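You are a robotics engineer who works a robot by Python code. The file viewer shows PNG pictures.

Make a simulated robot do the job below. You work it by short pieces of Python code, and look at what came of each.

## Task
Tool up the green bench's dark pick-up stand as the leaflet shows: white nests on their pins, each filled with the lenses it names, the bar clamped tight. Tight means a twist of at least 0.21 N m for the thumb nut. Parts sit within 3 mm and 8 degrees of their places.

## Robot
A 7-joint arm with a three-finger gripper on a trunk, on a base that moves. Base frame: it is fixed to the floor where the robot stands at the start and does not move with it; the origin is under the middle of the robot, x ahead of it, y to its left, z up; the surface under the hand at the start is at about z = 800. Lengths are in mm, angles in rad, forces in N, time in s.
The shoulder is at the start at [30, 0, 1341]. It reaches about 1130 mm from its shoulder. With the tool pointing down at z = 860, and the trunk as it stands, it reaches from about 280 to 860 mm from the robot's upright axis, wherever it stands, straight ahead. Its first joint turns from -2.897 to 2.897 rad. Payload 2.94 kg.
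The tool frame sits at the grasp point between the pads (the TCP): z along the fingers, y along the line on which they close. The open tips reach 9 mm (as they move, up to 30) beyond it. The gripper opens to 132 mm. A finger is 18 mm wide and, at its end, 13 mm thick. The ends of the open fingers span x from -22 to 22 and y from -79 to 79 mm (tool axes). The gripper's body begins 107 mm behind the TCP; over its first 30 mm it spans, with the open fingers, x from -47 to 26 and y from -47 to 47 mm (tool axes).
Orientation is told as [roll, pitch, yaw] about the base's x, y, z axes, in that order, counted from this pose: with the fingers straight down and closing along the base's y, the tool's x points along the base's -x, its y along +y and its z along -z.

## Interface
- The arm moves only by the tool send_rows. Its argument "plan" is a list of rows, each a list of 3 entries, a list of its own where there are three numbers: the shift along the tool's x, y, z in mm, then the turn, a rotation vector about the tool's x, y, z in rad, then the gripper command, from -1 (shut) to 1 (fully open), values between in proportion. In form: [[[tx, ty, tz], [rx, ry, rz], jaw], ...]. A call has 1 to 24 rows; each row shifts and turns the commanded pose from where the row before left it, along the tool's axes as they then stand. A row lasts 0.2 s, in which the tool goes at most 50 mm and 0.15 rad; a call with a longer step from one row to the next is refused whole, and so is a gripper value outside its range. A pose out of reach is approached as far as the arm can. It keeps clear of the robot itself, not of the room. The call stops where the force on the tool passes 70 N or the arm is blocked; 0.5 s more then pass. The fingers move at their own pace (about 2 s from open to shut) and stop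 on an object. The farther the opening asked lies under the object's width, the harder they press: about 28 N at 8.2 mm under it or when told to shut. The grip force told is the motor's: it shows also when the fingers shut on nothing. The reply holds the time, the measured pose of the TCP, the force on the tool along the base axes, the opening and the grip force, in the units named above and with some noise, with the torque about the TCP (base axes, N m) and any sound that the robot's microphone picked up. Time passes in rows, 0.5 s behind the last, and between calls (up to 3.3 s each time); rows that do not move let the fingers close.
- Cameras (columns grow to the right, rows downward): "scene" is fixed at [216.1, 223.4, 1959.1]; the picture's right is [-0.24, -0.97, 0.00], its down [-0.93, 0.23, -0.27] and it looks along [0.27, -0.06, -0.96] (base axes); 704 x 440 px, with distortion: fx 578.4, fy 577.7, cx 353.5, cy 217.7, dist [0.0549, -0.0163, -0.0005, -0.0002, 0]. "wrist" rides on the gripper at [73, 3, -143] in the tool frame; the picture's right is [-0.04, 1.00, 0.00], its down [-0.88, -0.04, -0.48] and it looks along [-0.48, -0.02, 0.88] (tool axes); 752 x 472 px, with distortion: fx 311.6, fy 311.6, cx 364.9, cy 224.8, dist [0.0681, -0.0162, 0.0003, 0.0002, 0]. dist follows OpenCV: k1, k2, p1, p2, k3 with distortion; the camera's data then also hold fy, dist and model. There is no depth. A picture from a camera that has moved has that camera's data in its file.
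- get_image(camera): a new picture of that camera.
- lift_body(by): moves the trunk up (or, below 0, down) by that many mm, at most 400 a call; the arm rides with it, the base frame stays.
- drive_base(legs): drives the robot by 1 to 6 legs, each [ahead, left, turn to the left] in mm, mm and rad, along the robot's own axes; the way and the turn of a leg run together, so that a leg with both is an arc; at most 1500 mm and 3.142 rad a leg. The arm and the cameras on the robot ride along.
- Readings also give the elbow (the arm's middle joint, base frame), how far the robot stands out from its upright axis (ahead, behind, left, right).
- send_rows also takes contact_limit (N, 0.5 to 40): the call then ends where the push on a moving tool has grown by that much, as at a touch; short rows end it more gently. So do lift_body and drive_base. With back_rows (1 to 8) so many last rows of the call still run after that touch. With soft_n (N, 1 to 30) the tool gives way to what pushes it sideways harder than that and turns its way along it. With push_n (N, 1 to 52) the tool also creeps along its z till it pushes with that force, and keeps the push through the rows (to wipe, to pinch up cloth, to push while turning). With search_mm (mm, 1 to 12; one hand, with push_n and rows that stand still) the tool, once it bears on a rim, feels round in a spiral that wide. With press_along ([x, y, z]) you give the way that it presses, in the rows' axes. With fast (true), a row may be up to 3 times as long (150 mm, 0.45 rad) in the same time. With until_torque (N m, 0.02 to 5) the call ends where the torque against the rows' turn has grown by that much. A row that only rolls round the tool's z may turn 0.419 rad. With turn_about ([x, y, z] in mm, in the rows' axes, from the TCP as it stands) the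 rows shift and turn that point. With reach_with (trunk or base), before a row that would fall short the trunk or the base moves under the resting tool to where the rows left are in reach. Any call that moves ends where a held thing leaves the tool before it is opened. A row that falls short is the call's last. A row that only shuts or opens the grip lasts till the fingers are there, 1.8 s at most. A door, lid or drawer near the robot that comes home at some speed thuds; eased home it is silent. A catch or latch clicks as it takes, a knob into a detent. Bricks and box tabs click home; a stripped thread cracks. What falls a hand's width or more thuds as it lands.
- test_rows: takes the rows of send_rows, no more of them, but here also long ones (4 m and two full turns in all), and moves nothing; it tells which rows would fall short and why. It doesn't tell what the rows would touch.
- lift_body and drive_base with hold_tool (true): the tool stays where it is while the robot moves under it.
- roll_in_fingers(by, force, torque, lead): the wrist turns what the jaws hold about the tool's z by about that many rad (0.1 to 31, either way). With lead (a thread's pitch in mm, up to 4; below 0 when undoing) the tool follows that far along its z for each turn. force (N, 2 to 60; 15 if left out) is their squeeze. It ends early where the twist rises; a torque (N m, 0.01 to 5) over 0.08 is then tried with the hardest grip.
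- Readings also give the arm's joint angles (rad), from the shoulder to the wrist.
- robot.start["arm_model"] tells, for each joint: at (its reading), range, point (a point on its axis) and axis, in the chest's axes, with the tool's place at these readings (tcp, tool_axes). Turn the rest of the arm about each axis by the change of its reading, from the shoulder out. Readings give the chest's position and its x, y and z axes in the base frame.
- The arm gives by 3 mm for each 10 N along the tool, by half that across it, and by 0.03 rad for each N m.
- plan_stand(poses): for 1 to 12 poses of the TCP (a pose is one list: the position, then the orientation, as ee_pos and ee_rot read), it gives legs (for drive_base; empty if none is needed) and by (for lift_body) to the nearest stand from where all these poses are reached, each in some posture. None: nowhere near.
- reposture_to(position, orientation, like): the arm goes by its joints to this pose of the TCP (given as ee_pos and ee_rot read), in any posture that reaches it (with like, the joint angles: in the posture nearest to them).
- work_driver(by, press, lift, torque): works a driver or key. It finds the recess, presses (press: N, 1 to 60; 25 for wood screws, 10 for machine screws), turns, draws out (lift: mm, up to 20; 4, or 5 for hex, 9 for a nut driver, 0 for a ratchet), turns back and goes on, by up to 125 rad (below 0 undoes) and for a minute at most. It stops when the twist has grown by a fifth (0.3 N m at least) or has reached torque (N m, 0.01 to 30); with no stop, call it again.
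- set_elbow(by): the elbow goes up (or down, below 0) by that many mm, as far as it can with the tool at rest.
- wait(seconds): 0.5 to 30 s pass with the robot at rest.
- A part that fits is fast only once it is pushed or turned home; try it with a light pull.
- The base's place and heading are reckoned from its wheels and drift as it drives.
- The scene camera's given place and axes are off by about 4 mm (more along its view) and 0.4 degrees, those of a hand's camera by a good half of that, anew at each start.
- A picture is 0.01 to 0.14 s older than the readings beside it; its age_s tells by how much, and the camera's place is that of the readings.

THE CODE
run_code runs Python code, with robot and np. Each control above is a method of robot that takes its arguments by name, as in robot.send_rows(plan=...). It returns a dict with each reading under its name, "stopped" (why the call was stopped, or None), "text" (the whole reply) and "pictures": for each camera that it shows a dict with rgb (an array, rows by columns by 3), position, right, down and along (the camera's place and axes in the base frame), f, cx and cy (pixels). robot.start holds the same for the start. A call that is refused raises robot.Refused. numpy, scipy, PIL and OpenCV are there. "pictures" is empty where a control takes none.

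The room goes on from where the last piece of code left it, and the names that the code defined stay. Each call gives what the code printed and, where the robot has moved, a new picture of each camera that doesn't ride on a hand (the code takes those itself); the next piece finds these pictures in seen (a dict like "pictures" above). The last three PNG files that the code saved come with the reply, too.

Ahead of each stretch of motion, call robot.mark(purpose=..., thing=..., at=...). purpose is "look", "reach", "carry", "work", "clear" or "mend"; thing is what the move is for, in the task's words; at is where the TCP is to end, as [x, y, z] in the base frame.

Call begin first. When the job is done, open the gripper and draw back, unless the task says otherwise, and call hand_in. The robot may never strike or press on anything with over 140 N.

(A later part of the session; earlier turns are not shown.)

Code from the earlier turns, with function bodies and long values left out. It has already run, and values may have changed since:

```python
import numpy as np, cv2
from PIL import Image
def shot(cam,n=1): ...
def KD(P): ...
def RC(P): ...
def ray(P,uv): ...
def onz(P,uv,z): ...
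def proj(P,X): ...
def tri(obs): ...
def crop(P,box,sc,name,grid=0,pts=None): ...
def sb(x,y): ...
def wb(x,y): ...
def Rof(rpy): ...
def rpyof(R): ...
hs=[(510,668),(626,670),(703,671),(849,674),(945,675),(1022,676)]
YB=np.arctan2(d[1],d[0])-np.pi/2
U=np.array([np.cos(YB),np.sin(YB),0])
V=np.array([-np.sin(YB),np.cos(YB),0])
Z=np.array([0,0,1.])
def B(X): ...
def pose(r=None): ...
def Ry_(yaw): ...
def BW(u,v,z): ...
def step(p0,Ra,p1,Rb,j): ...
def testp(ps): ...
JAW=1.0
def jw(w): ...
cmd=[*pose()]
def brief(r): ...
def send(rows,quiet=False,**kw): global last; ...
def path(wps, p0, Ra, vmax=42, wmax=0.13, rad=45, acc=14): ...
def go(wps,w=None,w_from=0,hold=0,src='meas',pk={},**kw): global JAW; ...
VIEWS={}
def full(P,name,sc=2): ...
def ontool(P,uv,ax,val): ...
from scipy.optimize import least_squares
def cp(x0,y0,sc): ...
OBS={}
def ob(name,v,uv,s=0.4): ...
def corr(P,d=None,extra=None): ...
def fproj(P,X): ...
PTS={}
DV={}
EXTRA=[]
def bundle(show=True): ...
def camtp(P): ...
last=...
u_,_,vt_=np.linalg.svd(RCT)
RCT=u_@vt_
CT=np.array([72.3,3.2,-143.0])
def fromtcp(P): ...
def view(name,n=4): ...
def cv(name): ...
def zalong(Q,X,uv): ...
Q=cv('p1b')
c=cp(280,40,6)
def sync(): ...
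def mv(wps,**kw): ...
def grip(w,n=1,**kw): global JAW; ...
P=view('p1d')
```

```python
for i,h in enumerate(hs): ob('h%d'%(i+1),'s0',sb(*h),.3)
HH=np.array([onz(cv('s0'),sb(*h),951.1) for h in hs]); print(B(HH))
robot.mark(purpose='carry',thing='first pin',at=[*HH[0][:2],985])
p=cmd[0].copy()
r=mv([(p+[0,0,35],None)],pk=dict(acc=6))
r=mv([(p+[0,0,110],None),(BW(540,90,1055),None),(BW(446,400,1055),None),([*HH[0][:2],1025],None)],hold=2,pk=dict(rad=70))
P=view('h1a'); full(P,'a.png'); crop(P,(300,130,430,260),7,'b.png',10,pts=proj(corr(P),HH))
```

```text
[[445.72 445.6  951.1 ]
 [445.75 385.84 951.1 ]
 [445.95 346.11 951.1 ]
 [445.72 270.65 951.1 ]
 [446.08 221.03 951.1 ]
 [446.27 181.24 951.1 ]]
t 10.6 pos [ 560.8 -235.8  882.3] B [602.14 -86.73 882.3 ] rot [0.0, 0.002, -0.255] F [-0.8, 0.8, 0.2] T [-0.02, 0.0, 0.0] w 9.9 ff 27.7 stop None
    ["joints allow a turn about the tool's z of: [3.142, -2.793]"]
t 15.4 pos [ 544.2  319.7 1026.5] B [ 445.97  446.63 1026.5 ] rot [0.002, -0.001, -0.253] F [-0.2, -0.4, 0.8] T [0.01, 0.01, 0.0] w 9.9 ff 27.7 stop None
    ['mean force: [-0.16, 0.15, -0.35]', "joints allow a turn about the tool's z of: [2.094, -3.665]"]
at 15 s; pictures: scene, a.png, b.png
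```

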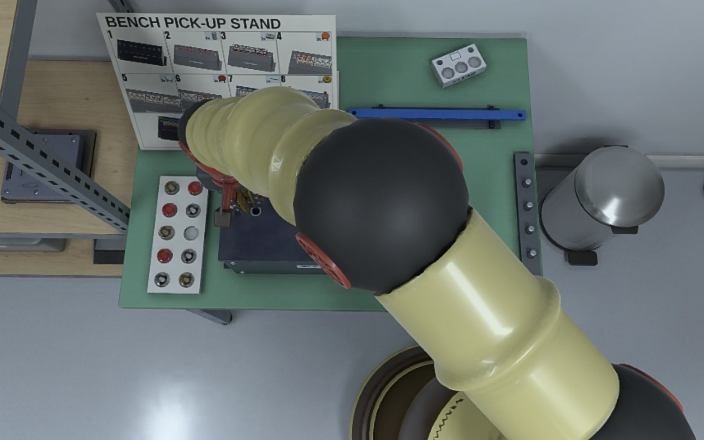

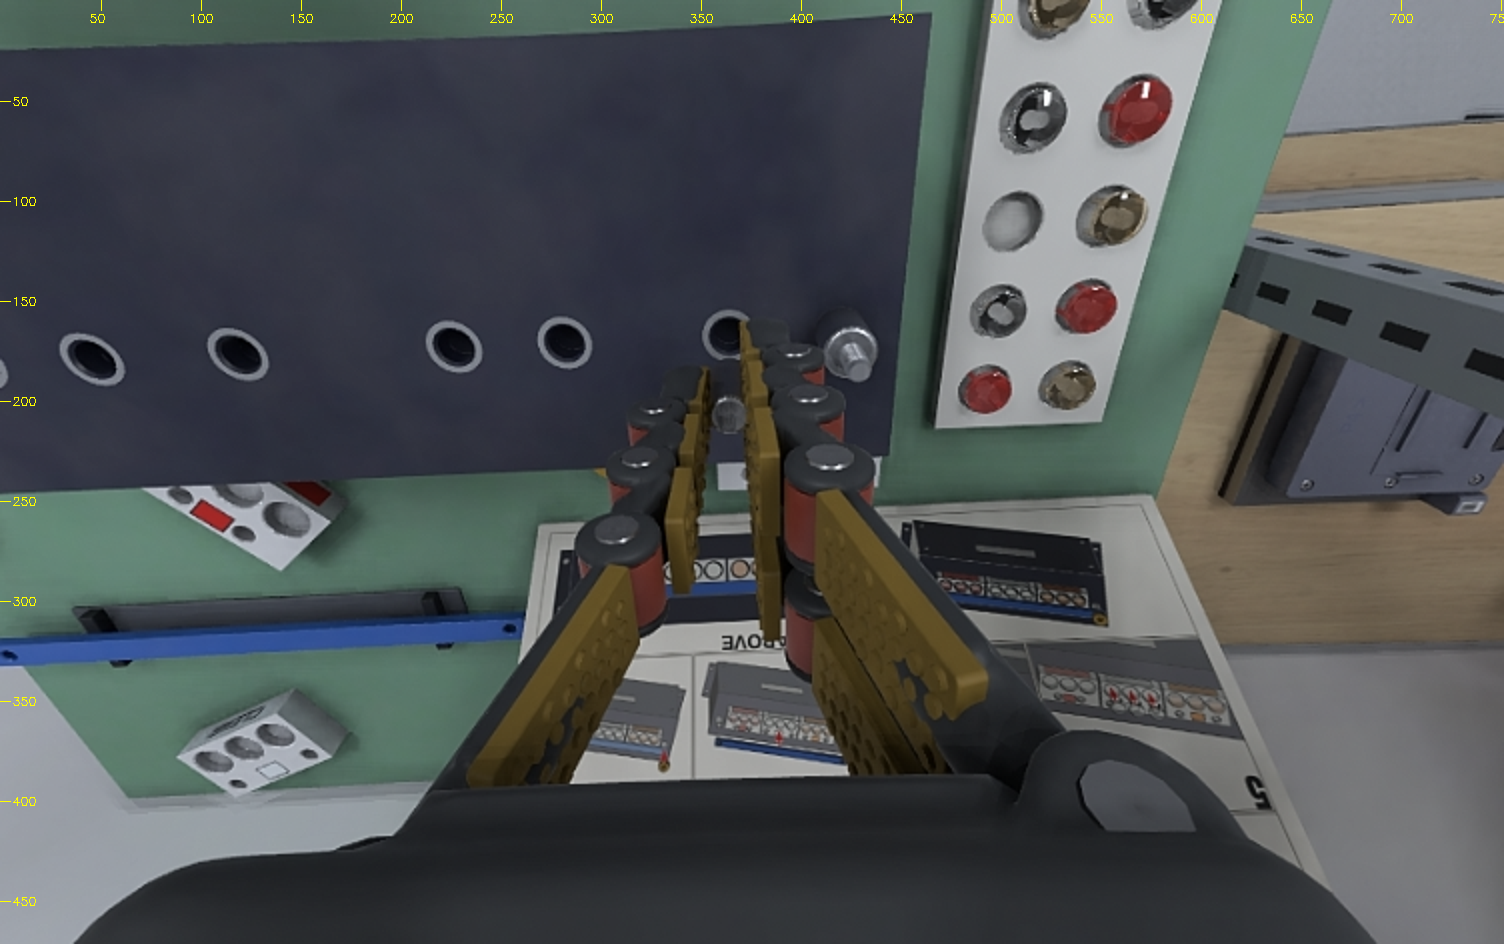

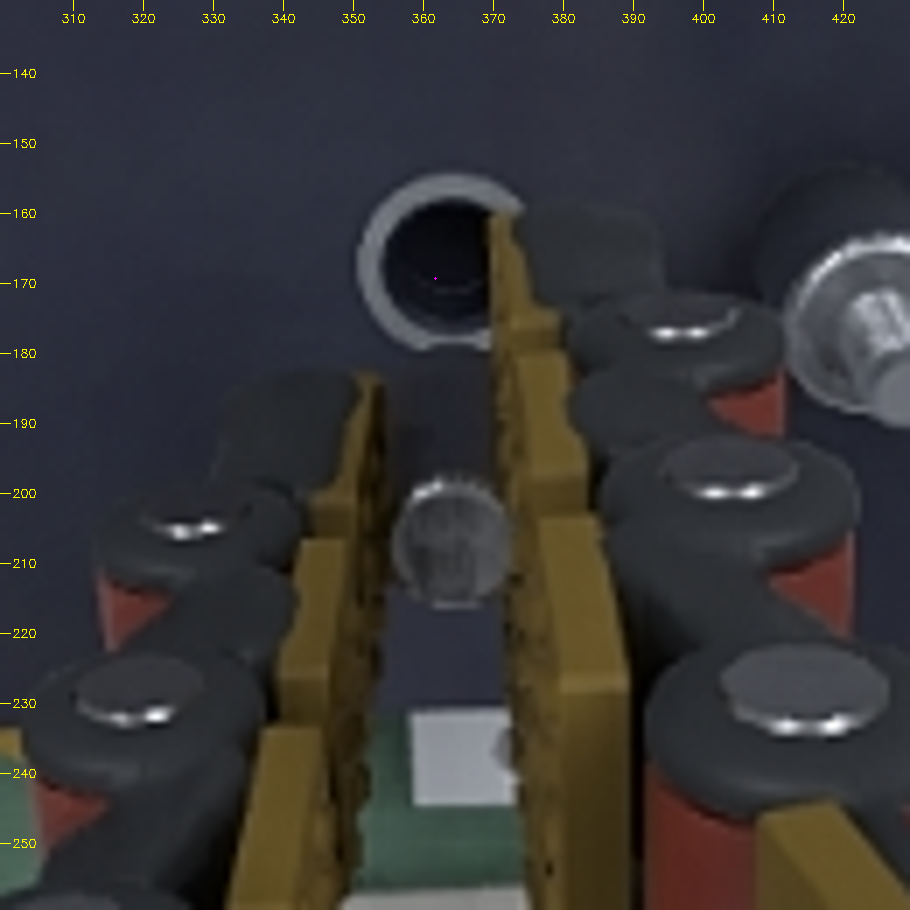

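```python
from scipy.ndimage import map_coordinates, gaussian_filter1d
def samp(Q,X,ch=None):
    uv=fproj(Q,X.reshape(-1,3)); g=Q['rgb'].astype(float); g=g.mean(2) if ch is None else g@np.array(ch,float)
    return map_coordinates(g,[uv[:,1],uv[:,0]],order=1,mode='nearest').reshape(X.shape[:-1])
def circ(Q,C,r,sign,dr=2.5,ch=None,it=3,fixr=False,angs=None,n=72):
    # sign +1: brighter outward. Returns centre, radius, inlier count
    C=np.array(C,float); a=np.linspace(0,2*np.pi,n,endpoint=False) if angs is None else angs; D=np.outer(np.cos(a),U)+np.outer(np.sin(a),V)
    for k in range(it):
        w=dr if k==0 else max(1.2,dr*.55); rs=np.arange(r-w,r+w,.08)
        I=samp(Q,C+D[:,None]*rs[None,:,None],ch); G=gaussian_filter1d(I,3,axis=1,order=1,mode='nearest'); G=np.abs(G) if sign==0 else G*sign
        j=G.argmax(1); st=G.max(1); ok=(j>0)&(j<len(rs)-1)&(st>0.3*np.percentile(st,75)); E=(C+D*rs[j][:,None])[ok,:2]
        o=least_squares(lambda x:np.linalg.norm(E-x[:2],axis=1)-(r if fixr else x[2]),[C[0],C[1],r],loss='cauchy',f_scale=.2)
        C[:2]=o.x[:2]; r=r if fixr else o.x[2]
    return C,r,int((np.abs(o.fun)<.35).sum())
def ortho(Q,C,hu,hv,res=.15,name=None,pts=None,tick=10):
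    # picture of the plane z=C[2]; up = +u (away), left = +v
    C=np.array(C,float); us=np.arange(hu,-hu,-res); vs=np.arange(hv,-hv,-res)
    X=C+us[:,None,None]*U+vs[None,:,None]*V; uv=fproj(Q,X.reshape(-1,3)).reshape(len(us),len(vs),2).astype(np.float32)
    im=cv2.remap(Q['rgb'],uv[...,0],uv[...,1],cv2.INTER_CUBIC); cu,cv_,_=B(C)
    for t in range(int(np.ceil((cu-hu)/tick))*tick,int(cu+hu),tick):
        y=int((cu+hu-t)/res); cv2.line(im,(0,y),(8,y),(255,255,0),1); cv2.putText(im,str(t),(10,y+4),0,.4,(255,255,0),1)
    for t in range(int(np.ceil((cv_-hv)/tick))*tick,int(cv_+hv),tick):
        x=int((cv_+hv-t)/res); cv2.line(im,(x,0),(x,8),(255,255,0),1); cv2.putText(im,str(t),(x-12,20),0,.4,(255,255,0),1)
    if pts is not None:
        for p in np.atleast_2d(pts):
            b=B(p); cv2.drawMarker(im,(int(round((cv_+hv-b[1])/res)),int(round((cu+hu-b[0])/res))),(255,0,255),0,9,1)
    if name: Image.fromarray(im).save(name)
    return im
def obcirc(name,v,C,r,sign,s=.25,quiet=False,**kw):
    Q=cv(v); C,r,n=circ(Q,C,r,sign,**kw); ob(name,v,fproj(Q,C[None])[0],s)
    if not quiet: print(name,v,B(C),round(r,2),n)
    return C
Q=cv('h1a')
for i,uv in enumerate([(728,334),(565,342),(454,346),(238,354),(92,359)]):
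    obcirc('h%d'%(i+1),'h1a',onz(Q,wb(*uv),951.1),9.5,-1,dr=1.6)
for i in range(6): obcirc('h%d'%(i+1),'s0',HH[i],9.5,-1,s=.2,dr=1.6)
for i in range(3,6): obcirc('h%d'%(i+1),'w0',HH[i],9.5,-1,dr=1.6)
for k,p in {'barL':(510,628),'barR':(9,655),'redc1':(281,570),'redlab':(212,515),'redh1':(243,533),'clrlab':(272,771),'clrh1':(310,754),'clrh2':(238,784),'studL':(859,370),'trayc2':(935,428),'trayc1':(1102,421),'standBL':(889,455),'standFL':(932,13)}.items(): ob(k,'h1a',wb(*p),.6)
for k,p in {'studL':(424,654),'trayc1':(176,547),'trayc2':(348,549),'standBL':(399,571),'standFL':(379,840)}.items(): ob(k,'s0',sb(*p),.6)
bundle(['h','pin1','stud','tray','stand','bar'])
crop(VIEWS['h1a'],(460,0,620,220),6,'a.png',10)
```

```text
h1 h1a [444.58 447.33 951.1 ] 9.68 45
h2 h1a [444.92 387.55 951.1 ] 9.74 72
h3 h1a [445.08 347.62 951.1 ] 9.73 72
h4 h1a [445.33 271.87 951.1 ] 9.72 72
h5 h1a [445.61 222.09 951.1 ] 9.72 72
h1 s0 [445.75 445.77 951.1 ] 9.82 56
h2 s0 [445.76 386.07 951.1 ] 9.9 51
h3 s0 [445.89 346.17 951.1 ] 9.77 52
h4 s0 [446.03 270.88 951.1 ] 9.98 61
h5 s0 [446.09 221.04 951.1 ] 9.89 62
h6 s0 [446.28 181.32 951.1 ] 9.89 57
h4 w0 [445.61 271.02 951.1 ] 9.78 66
h5 w0 [445.84 220.88 951.1 ] 9.79 69
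h6 w0 [445.97 180.92 951.1 ] 9.79 67
scene [ 3.07  0.45 -1.71] [-3.8   2.58 -2.87] wrist [ 0.69 -0.81 -0.83] [-4.18  0.43  1.05] sd [0.59 1.11 1.96] [2.07 1.49 1.35] tipz 5.8
h1a rms 0.25 worst barL 0.67 [-0.2  0.   0.2 -0.9 -0.1  0.1]
p1a rms 0.21 worst redc3 0.32 [ 0.  -0.3  0.3  0.3 -0.6  0.1]
p1b rms 0.29 worst barR 0.51 [ 0.2 -0.2  0.   0.6  0.2  0.2]
s0 rms 0.39 worst studL 2.11 
w0 rms 0.16 worst amblab 0.32 [-0.   0.5 -0.7 -0.7  0.5 -0.2]
pin1 [ 562.78 -236.5   830.5 ] B [604.24 -86.9  830.5 ] sd [1.05 0.7  2.88]
h6 [477.44  63.77 949.93] B [445.92 182.13 949.93] sd [0.83 0.78 2.25]
h5 [487.43 102.37 950.28] B [445.85 222.   950.28] sd [0.82 0.74 2.21]
h4 [499.76 150.81 950.56] B [445.56 271.99 950.56] sd [0.83 0.74 2.23]
barR [ 664.2  -258.    821.07] B [707.8  -82.13 821.07] sd [1.07 0.75 2.47]
standcorner [509.69 -19.03 951.42] B [498.01 110.15 951.42] sd [0.94 0.87 2.5 ]
barL [752.63  86.98 822.31] B [706.36 274.   822.31] sd [1.12 0.88 2.44]
h1 [542.07 320.91 954.71] B [443.6  447.26 954.71] sd [1.35 0.78 3.88]
h2 [528.22 263.14 951.93] B [444.76 387.86 951.93] sd [0.94 0.85 2.62]
h3 [518.52 224.33 951.14] B [445.17 347.86 951.14] sd [0.88 0.85 2.42]
studL [ 536.1   355.29 1028.32] B [ 429.16  479.02 1028.32] sd [ 5.03  1.39 11.65]
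trayc2 [683.15 414.52 814.6 ] B [556.51 573.43 814.6 ] sd [5.22 2.16 9.83]
trayc1 [707.39 512.18 816.24] B [555.33 674.05 816.24] sd [3.56 2.7  6.2 ]
standBL [608.72 367.22 952.24] B [496.42 508.89 952.24] sd [3.51 1.13 6.24]
standFL [470.69 403.67 948.29] B [353.65 509.34 948.29] sd [0.98 1.41 4.65]
at 15 s; pictures: a.png
```

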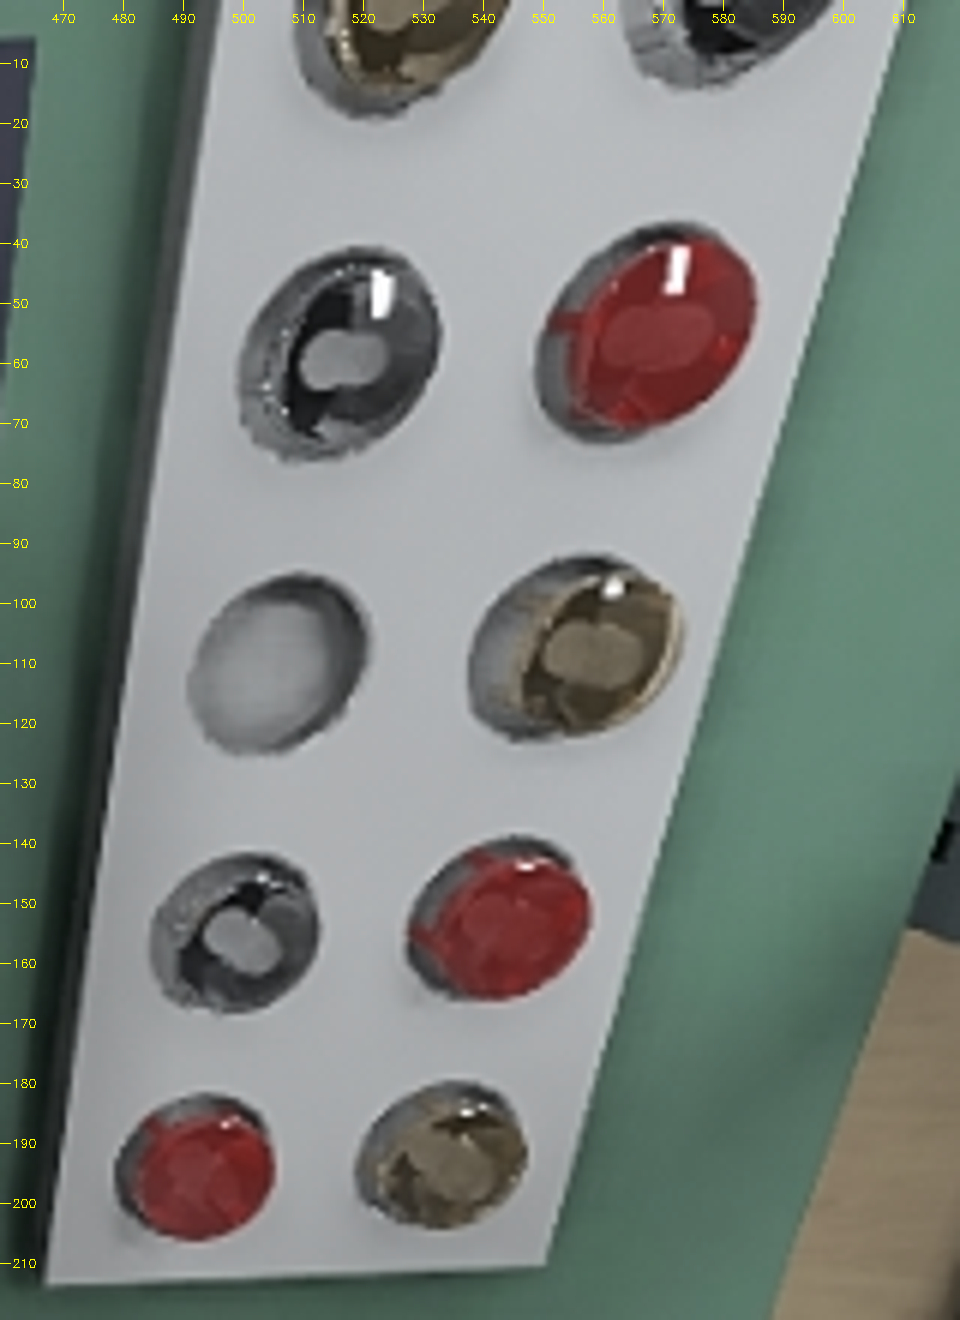

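```python
del OBS['studL']['s0']
EXTRA.append(lambda X:np.r_[[(X['h%d'%i][2]-X['h6'][2])/.15 for i in range(1,6)],[(X[k][2]-X['h6'][2])/.3 for k in('standBL','standFL','standcorner')]])
EXTRA.append(lambda X:np.r_[[(X['pin%d'%i][2]-X['pin1'][2])/.3 for i in range(2,6)],(X['trayc1'][2]-X['trayc2'][2])/.3,[(X[k][2]-X['redlab'][2])/.4 for k in('amblab','clrlab','clrh1','clrh2','redc1','redc2','redh1','redh2')]])
bundle(['h','pin','tray','redlab'])
Q=corr(VIEWS['h1a']); c=cp(300,130,7)
zt=847.2-PTS['pin1'][2]; T=ontool(Q,c(451,544),2,zt); print('pin top in tool',T)
print('bottom near edge',ontool(Q,c(445,341),0,T[0]+5.5))
print('if x=0', ontool(Q,c(451,544),0,0))
for uv in [c(357,375),c(489,213),c(503,640)]: print(ontool(Q,uv,0,9),ontool(Q,uv,0,22))
```

```text
scene [ 3.76  0.44 -0.76] [-3.78  2.51 -3.12] wrist [ 0.92 -0.67 -0.83] [-3.76 -0.78  0.44] sd [0.57 1.1  1.94] [1.72 1.27 1.27] tipz 5.7
h1a rms 0.29 worst clrlab 0.64 [-0.1  0.   0.1 -0.6 -0.2  0.2]
p1a rms 0.21 worst redc3 0.32 [-0.  -0.3  0.4  0.3 -0.6 -0. ]
p1b rms 0.30 worst barR 0.45 [ 0.1 -0.1 -0.   0.5  0.1  0.2]
s0 rms 0.26 worst standFL 0.9 
w0 rms 0.17 worst amblab 0.38 [ 0.1  0.4 -0.5 -0.9  0.6 -0.2]
pin1 [ 562.59 -236.65  831.15] B [604.09 -87.1  831.15] sd [0.94 0.66 2.45]
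pin2 [ 513.77 -224.17  831.18] B [553.7  -87.33 831.18] sd [0.84 0.64 2.46]
pin3 [ 465.03 -211.43  831.16] B [503.33 -87.3  831.16] sd [1.   0.86 2.47]
pin4 [ 416.17 -198.76  831.14] B [452.84 -87.36 831.14] sd [0.97 0.85 2.47]
pin5 [ 368.16 -186.44  831.13] B [403.28 -87.55 831.13] sd [0.96 0.85 2.47]
h6 [477.36  63.12 950.23] B [446.01 181.48 950.23] sd [0.82 0.67 2.17]
h5 [487.36 101.85 950.2 ] B [445.91 221.48 950.2 ] sd [0.81 0.68 2.17]
h4 [499.71 150.3  950.26] B [445.65 271.48 950.26] sd [0.82 0.68 2.17]
redlab [602.43 -44.29 824.26] B [594.12 109.09 824.26] sd [0.88 0.67 2.24]
h1 [543.41 320.5  950.23] B [445.   447.2  950.23] sd [0.9  0.72 2.17]
h2 [528.58 262.49 950.23] B [445.28 387.32 950.23] sd [0.87 0.69 2.17]
h3 [518.65 223.72 950.22] B [445.45 347.31 950.22] sd [0.85 0.68 2.17]
trayc2 [681.66 413.74 816.77] B [555.26 572.3  816.77] sd [2.97 1.45 5.61]
trayc1 [706.66 511.5  816.77] B [554.8  673.2  816.77] sd [3.22 2.42 5.6 ]
pin top in tool [-2.17  0.51 16.05]
bottom near edge [ 3.33  0.15 48.2 ]
if x=0 [ 0.    0.61 11.46]
[ 9.   -6.73 25.5 ] [22.   -4.52 -8.68]
[ 9.    4.7  68.59] [22.    4.59 25.69]
[  9.     4.35 -21.98] [ 22.     4.31 -46.55]
at 15 s; pictures: none, as the robot has not moved
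```

```python
tgt=PTS['h1']-1.8*U-0.4*V; tgt[2]=1002
r=mv([(tgt-[0,0,1],None)],hold=2,pk=dict(acc=8))
P=view('h1b'); Q=corr(P); obcirc('h2','h1b',PTS['h2'],9.7,-1,dr=1.6);obcirc('h3','h1b',PTS['h3'],9.7,-1,dr=1.6);obcirc('h4','h1b',PTS['h4'],9.7,-1,dr=1.6)
crop(P,(320,140,410,240),10,'a.png',10,pts=proj(Q,[PTS['h1']]))
```

```text
t 16.5 pos [ 540.5  320.5 1001.3] B [ 442.18  446.47 1001.3 ] rot [0.002, -0.001, -0.253] F [-0.8, 0.3, 0.4] T [0.01, 0.0, -0.04] w 9.9 ff 27.6 stop None
    ['mean force: [-0.37, 0.26, -0.82]', "joints allow a turn about the tool's z of: [2.094, -3.665]"]
h2 h1b [445.16 386.61 950.23] 9.75 72
h3 h1b [445.28 346.66 950.22] 9.75 72
h4 h1b [445.56 270.88 950.26] 9.75 72
at 17 s; pictures: scene, a.png
```

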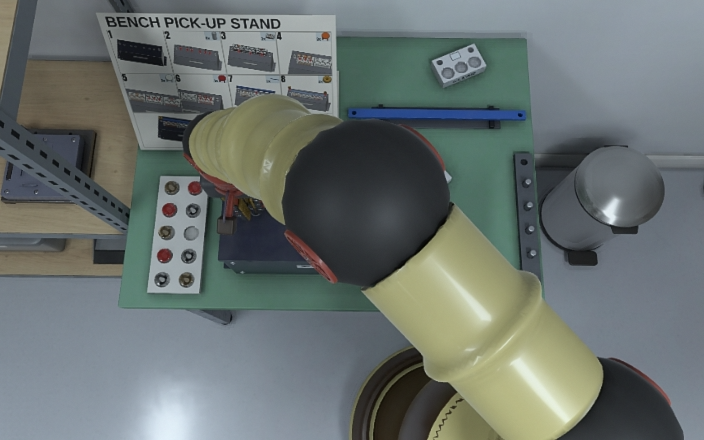

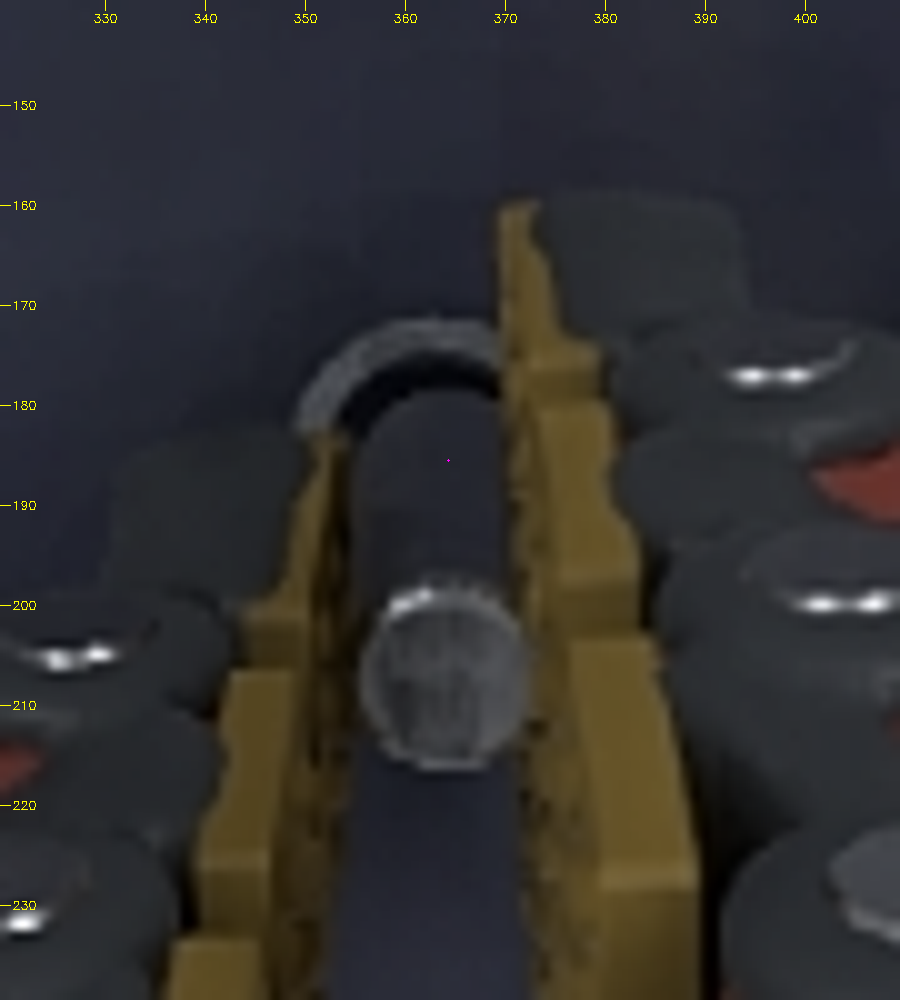

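```python
robot.mark(purpose='carry',thing='first pin',at=[*cmd[0][:2],981])
p=cmd[0].copy(); p[2]=981
r=mv([(p,None)],hold=1,pk=dict(vmax=3,acc=3),contact_limit=6)
P=view('h1c'); crop(P,(320,140,410,240),10,'a.png',10)
```

```text
t 18.2 pos [540.6 322.5 991.9] B [441.78 448.43 991.9 ] rot [0.002, -0.001, -0.255] F [0.6, 0.4, 0.1] T [0.07, -0.02, -0.01] w 9.9 ff 28.0 stop stopped in row 6: the force on the tool changed by as much as was asked; the commanded pose now lies on the row's line, as far along as the tool got
    ["joints allow a turn about the tool's z of: [2.094, -3.665]", "stopped in row 6: the force on the tool changed by as much as was asked; the commanded pose now lies on the row's line, as far along as the tool got"]
at 18 s; pictures: scene, a.png
```

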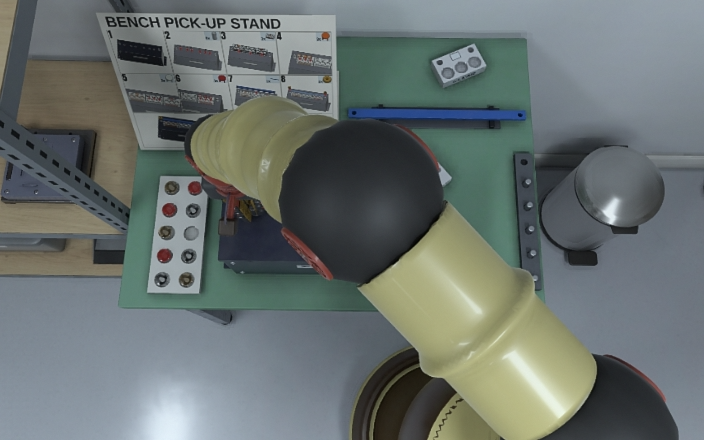

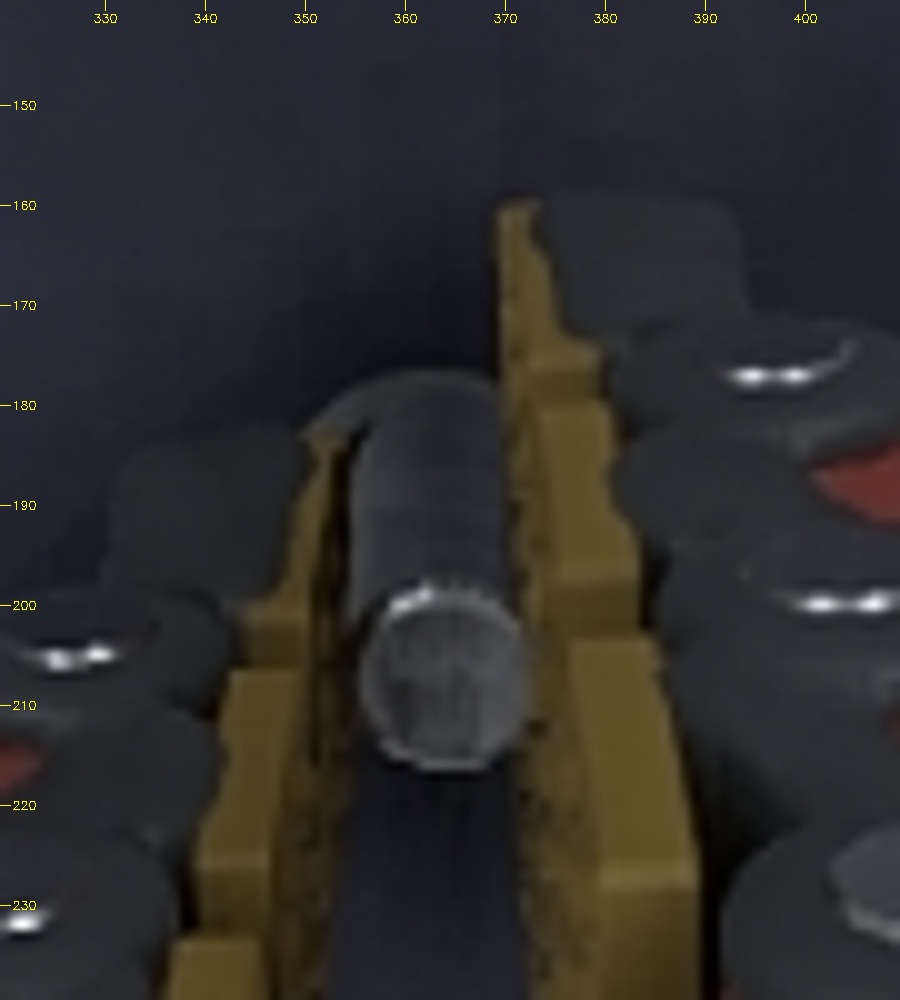

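```python
cmd[0][2]=991.5
p=cmd[0]+2.3*U-0.8*V+0.8*Z
r=mv([(p,None)],hold=1)
def push(n=12,search=4,rows=3,**kw):
    if search: kw['search_mm']=search
    r=send([[[0,0,0],[0,0,0],JAW]]*rows,push_n=n,**kw); return r
r=push(12,4)
P=view('h1d'); crop(P,(320,140,410,240),10,'a.png',10)
```

```text
t 18.6 pos [541.9 320.1 992.2] B [443.64 446.43 992.2 ] rot [0.002, 0.001, -0.253] F [0.9, -0.1, 0.3] T [0.01, 0.01, 0.0] w 9.9 ff 28.0 stop None
    ["joints allow a turn about the tool's z of: [2.094, -3.665]"]
t 24.9 pos [544.  319.6 981.8] B [445.8  446.48 981.8 ] rot [0.013, 0.015, -0.255] F [-3.0, 4.1, 0.2] T [0.13, 0.12, 0.01] w 9.9 ff 27.7 stop stopped in row 3: it sank and bears again, or is held from two sides; the commanded pose is now the measured one
    ['mean force: [0.0, 0.37, 6.73]', "joints allow a turn about the tool's z of: [2.094, -3.665]", 'the tool went since the first touch: [1.1, -0.9, 0.1]', 'stopped in row 3: it sank and bears again, or is held from two sides; the commanded pose is now the measured one']
at 25 s; pictures: scene, a.png
```

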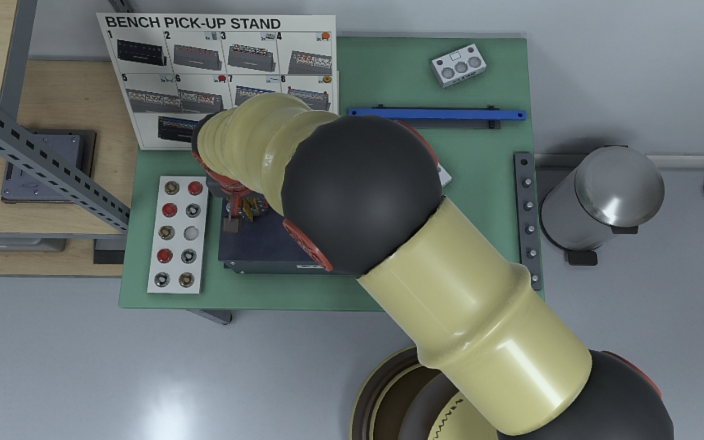

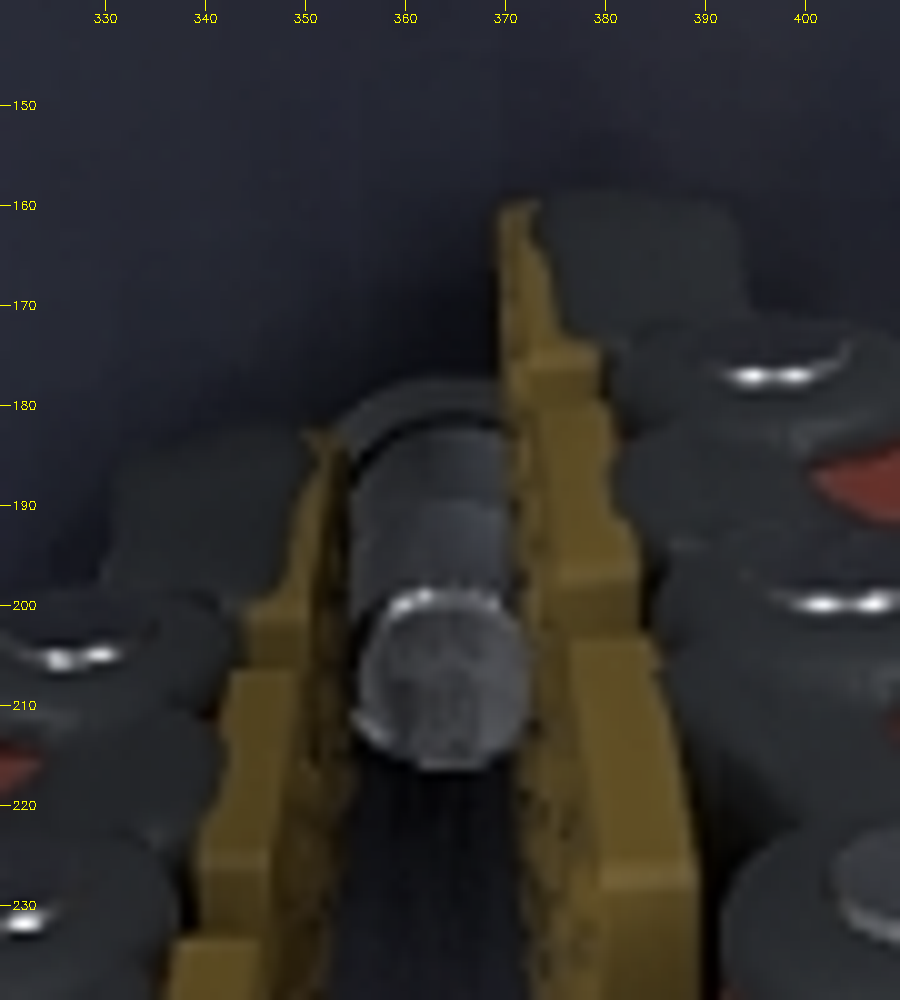

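```python
sync(); p=cmd[0].copy()
robot.mark(purpose='clear',thing='first pin',at=[*p[:2],1030])
r=grip(28)
r=mv([(p+[0,0,48],Ry_(YB))],hold=1,pk=dict(acc=9))
P=view('h1e'); crop(P,(300,130,430,230),8,'a.png',10)
```

```text
t 26.3 pos [543.6 319.4 982. ] B [445.46 446.18 982.  ] rot [0.01, 0.017, -0.254] F [-0.1, 0.3, 0.3] T [0.03, 0.03, 0.02] w 27.8 ff 0.0 stop None
    ['mean force: [0.01, -0.06, -0.23]', "joints allow a turn about the tool's z of: [2.094, -3.665]"]
t 27.5 pos [ 543.8  318.5 1029.7] B [ 445.88  445.36 1029.7 ] rot [0.0, -0.002, -0.252] F [0.9, -0.1, 0.3] T [0.01, -0.01, 0.02] w 27.8 ff 0.0 stop None
    ["joints allow a turn about the tool's z of: [2.094, -3.665]"]
at 28 s; pictures: scene, a.png
```

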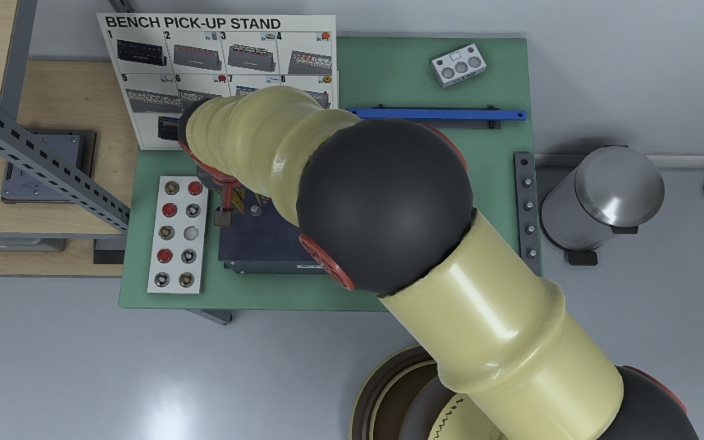

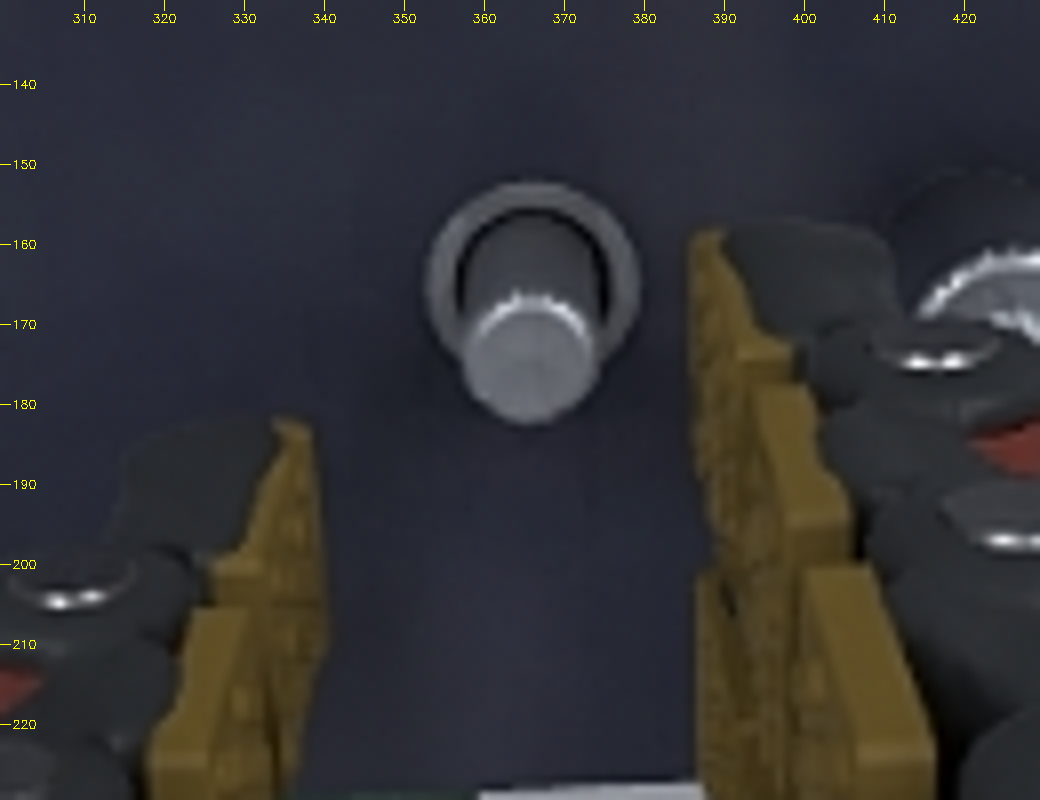

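```python
C=obcirc('h1','h1e',PTS['h1'],9.7,-1,dr=1.6); obcirc('h2','h1e',PTS['h2'],9.7,-1,dr=1.6);obcirc('h3','h1e',PTS['h3'],9.7,-1,dr=1.6);obcirc('h4','h1e',PTS['h4'],9.7,-1,dr=1.6)
print('top',zalong(cv('h1e'),C,cp(300,130,8)(531,363)))
t2=PTS['pin2']-0.5*V; 
robot.mark(purpose='reach',thing='second pin',at=[*t2[:2],847])
r=mv([(BW(470,300,1045),None),(BW(530,50,1045),None),([*t2[:2],940],None),([*t2[:2],868],None)],w=30,hold=2,pk=dict(rad=70))
P=view('p2a'); crop(P,(300,60,430,230),7,'a.png',10,pts=proj(corr(P),[PTS['pin2'],PTS['pin3']]))
```

```text
h1 h1e [444.35 447.51 950.23] 9.78 56
h2 h1e [444.58 387.64 950.23] 9.79 72
h3 h1e [444.76 347.79 950.22] 9.76 72
h4 h1e [445.08 272.04 950.26] 9.71 71
top [542.8  320.75 970.59]
t 32.3 pos [ 514.9 -226.9  869.3] B [555.48 -89.69 869.3 ] rot [0.002, -0.004, -0.252] F [0.2, 0.2, -0.8] T [-0.03, -0.03, -0.02] w 30.0 ff 0.1 stop None
    ['mean force: [-0.08, 0.1, 0.09]', "joints allow a turn about the tool's z of: [3.142, -2.793]"]
at 32 s; pictures: scene, a.png
```

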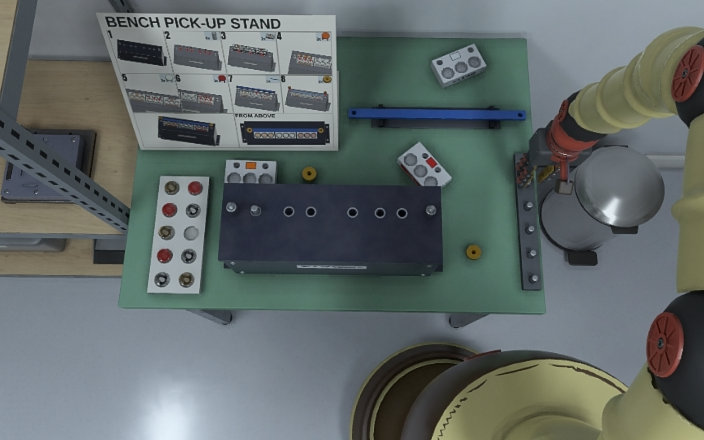

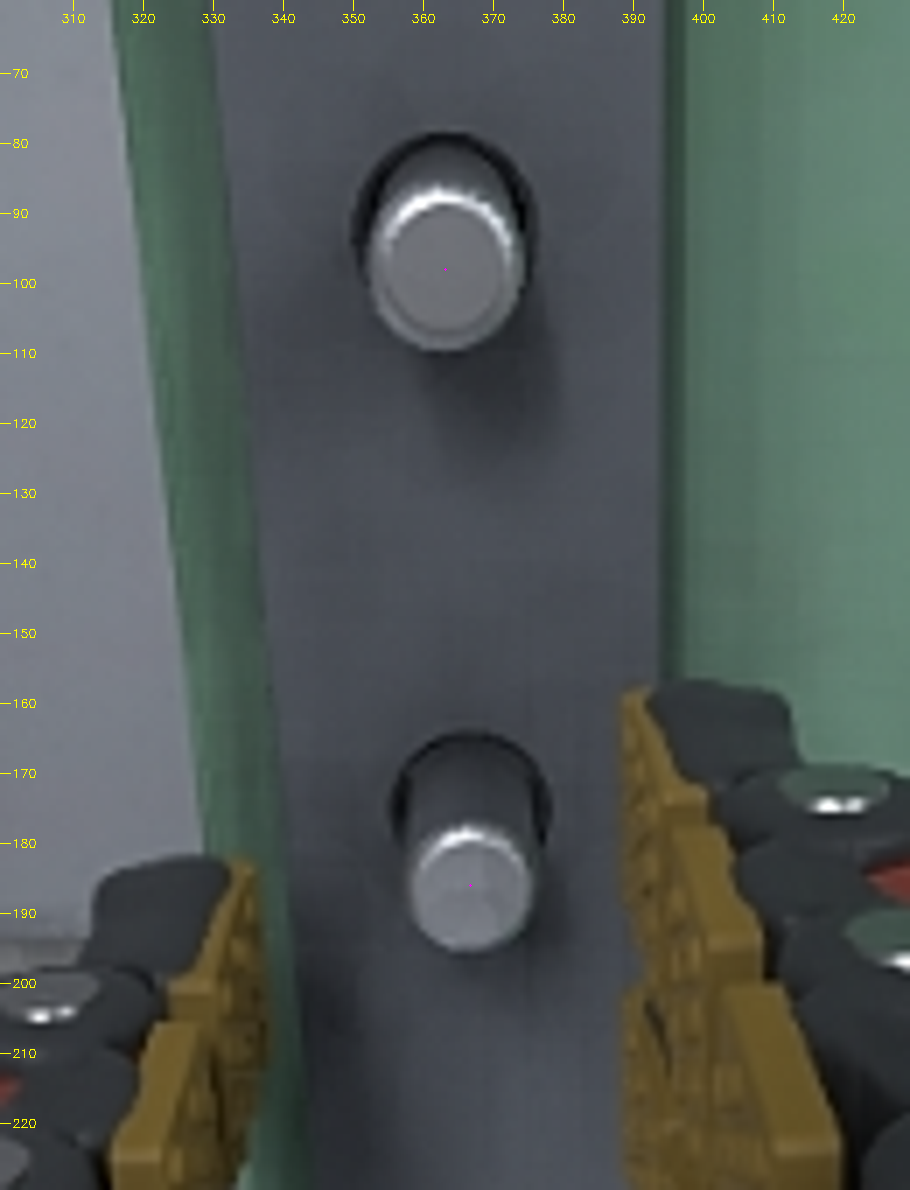

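```python
c=cp(300,60,7); ob('pin2','p2a',c(470,890),.3); ob('pin3','p2a',c(445,271),.3)
r=mv([(BW(551.8,-86.6,846.5),None)],hold=2,pk=dict(acc=7))
P=view('p2b'); a=crop(P,(320,150,410,230),7,None,10,pts=proj(corr(P),[PTS['pin2']]))
r=grip(2,2)
P=view('p2c'); b=crop(P,(320,150,410,230),7,None,10,pts=proj(corr(P),[PTS['pin2']]))
Image.fromarray(np.hstack([a,b])).save('a.png')
```

```text
t 33.4 pos [ 511.8 -223.8  846.9] B [551.7  -87.47 846.9 ] rot [0.002, -0.004, -0.252] F [0.5, 0.2, -0.1] T [-0.02, 0.02, 0.02] w 30.0 ff 0.0 stop None
    ['mean force: [0.11, -0.07, -0.47]', "joints allow a turn about the tool's z of: [3.142, -2.793]"]
t 34.8 pos [ 513.  -225.1  845.9] B [553.19 -88.43 845.9 ] rot [0.002, -0.002, -0.252] F [0.3, 0.3, 0.2] T [0.01, -0.02, 0.01] w 9.9 ff 27.9 stop None
    ['mean force: [-0.02, 0.09, 0.01]', "joints allow a turn about the tool's z of: [3.142, -2.793]"]
at 35 s; pictures: scene, a.png
```

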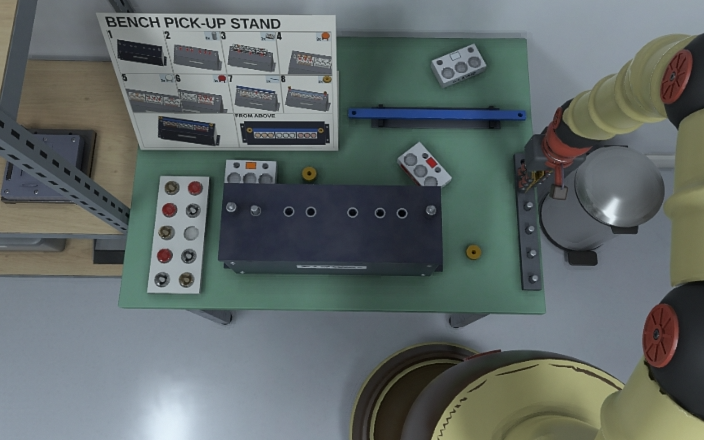

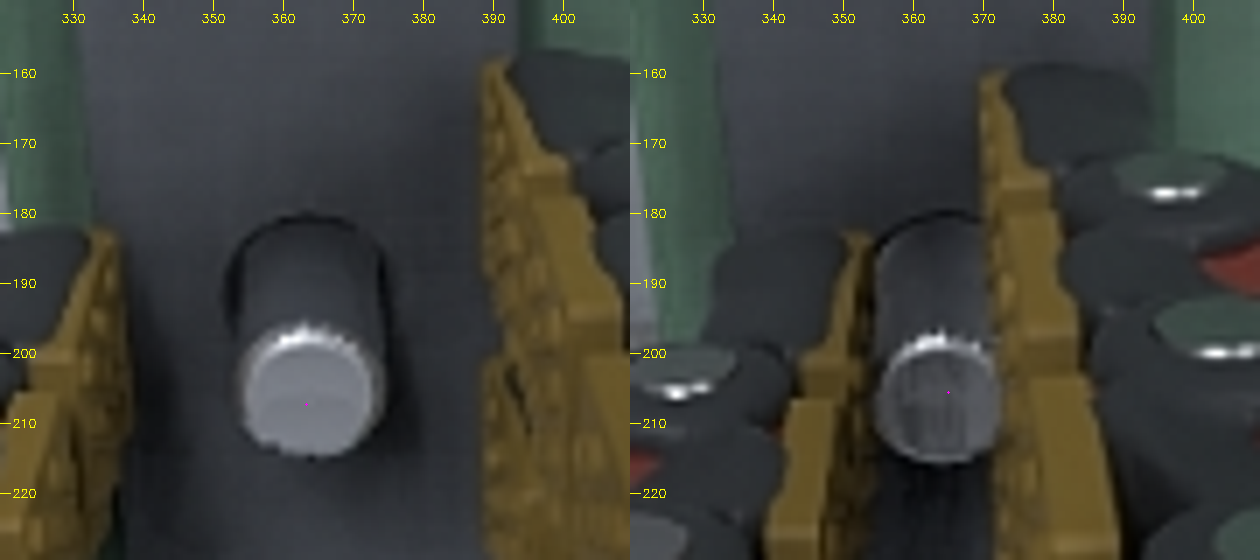

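```python
def rel(d,**kw): return mv([(cmd[0]+np.array(d,float),None)],**kw)
def err(t): return np.array(t,float)-pose()[0]
def after_stop(r):
    if r['stopped']: cmd[0][2]=pose()[0][2]
def carry_pin(h,name):
    t=PTS[h]-0.6*V; robot.mark(purpose='carry',thing=name,at=[*t[:2],981])
    p=cmd[0].copy(); b=B(p); bt=B(t)
    wps=[(p+[0,0,30],None),(p+[0,0,130],None),(BW(max(b[0]-30,490) if b[0]>470 else min(b[0]+20,400),60,1050),None)]
    if bt[1]>250: wps.append((BW(bt[0],bt[1]-50,1042),None))
    wps+=[([*t[:2],1030],None),([*t[:2],996],None)]
    r=mv(wps,hold=2,pk=dict(rad=60,acc=10))
    P=view(h+'a'); e=err([*t[:2],996]); print('err',B(e))
    return t,e
t,e=carry_pin('h2','second pin')
P=VIEWS['h2a']; crop(P,(320,140,410,240),8,'a.png',10,pts=proj(corr(P),[PTS['h2']]))
for h in('h3','h4','h5'): obcirc(h,'h2a',PTS[h],9.7,-1,dr=1.6)
```

```text
t 40.2 pos [526.9 261.1 996.6] B [444.01 385.56 996.6 ] rot [0.0, -0.004, -0.252] F [-0.4, 0.8, -0.6] T [-0.01, 0.04, 0.01] w 9.9 ff 28.2 stop None
    ['mean force: [-0.05, 0.07, -0.3]', "joints allow a turn about the tool's z of: [2.269, -3.665]"]
err [ 1.28  1.17 -0.6 ]
h3 h2a [444.81 347.01 950.22] 9.73 72
h4 h2a [445.1  271.31 950.26] 9.75 72
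h5 h2a [445.24 221.53 950.2 ] 9.74 71
at 40 s; pictures: scene, a.png
```

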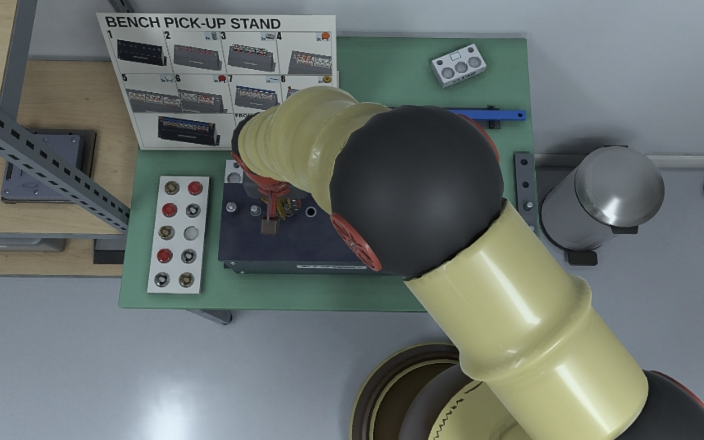

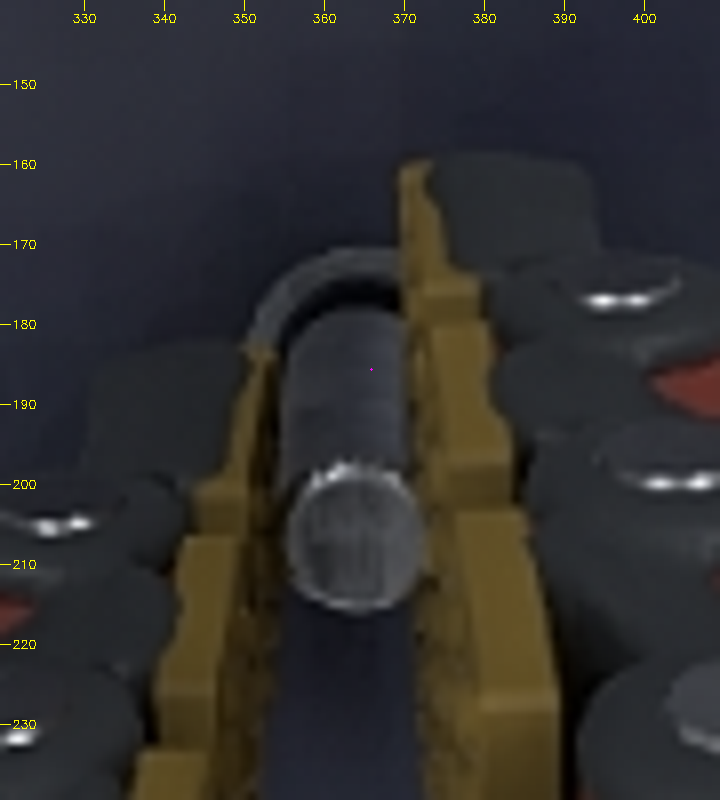

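```python
def seat_pin(e,zend=979):
    p=cmd[0]+np.r_[e[:2]*.7,0]; 
    r=mv([([*p[:2],993],None),([*p[:2],zend],None)],pk=dict(vmax=4,acc=3,rad=1),contact_limit=9); after_stop(r)
    return r
r=seat_pin(e)
P=view('h2b'); crop(P,(320,140,410,240),8,'a.png',10)
```

```text
t 41.4 pos [529.9 260.5 991. ] B [447.06 385.73 991.  ] rot [0.0, -0.004, -0.252] F [0.2, -0.4, -0.5] T [0.0, -0.02, 0.0] w 9.9 ff 28.2 stop stopped in row 3: the force on the tool changed by as much as was asked; the commanded pose now lies on the row's line, as far along as the tool got
    ["joints allow a turn about the tool's z of: [2.269, -3.665]", "stopped in row 3: the force on the tool changed by as much as was asked; the commanded pose now lies on the row's line, as far along as the tool got"]
at 41 s; pictures: scene, a.png
```

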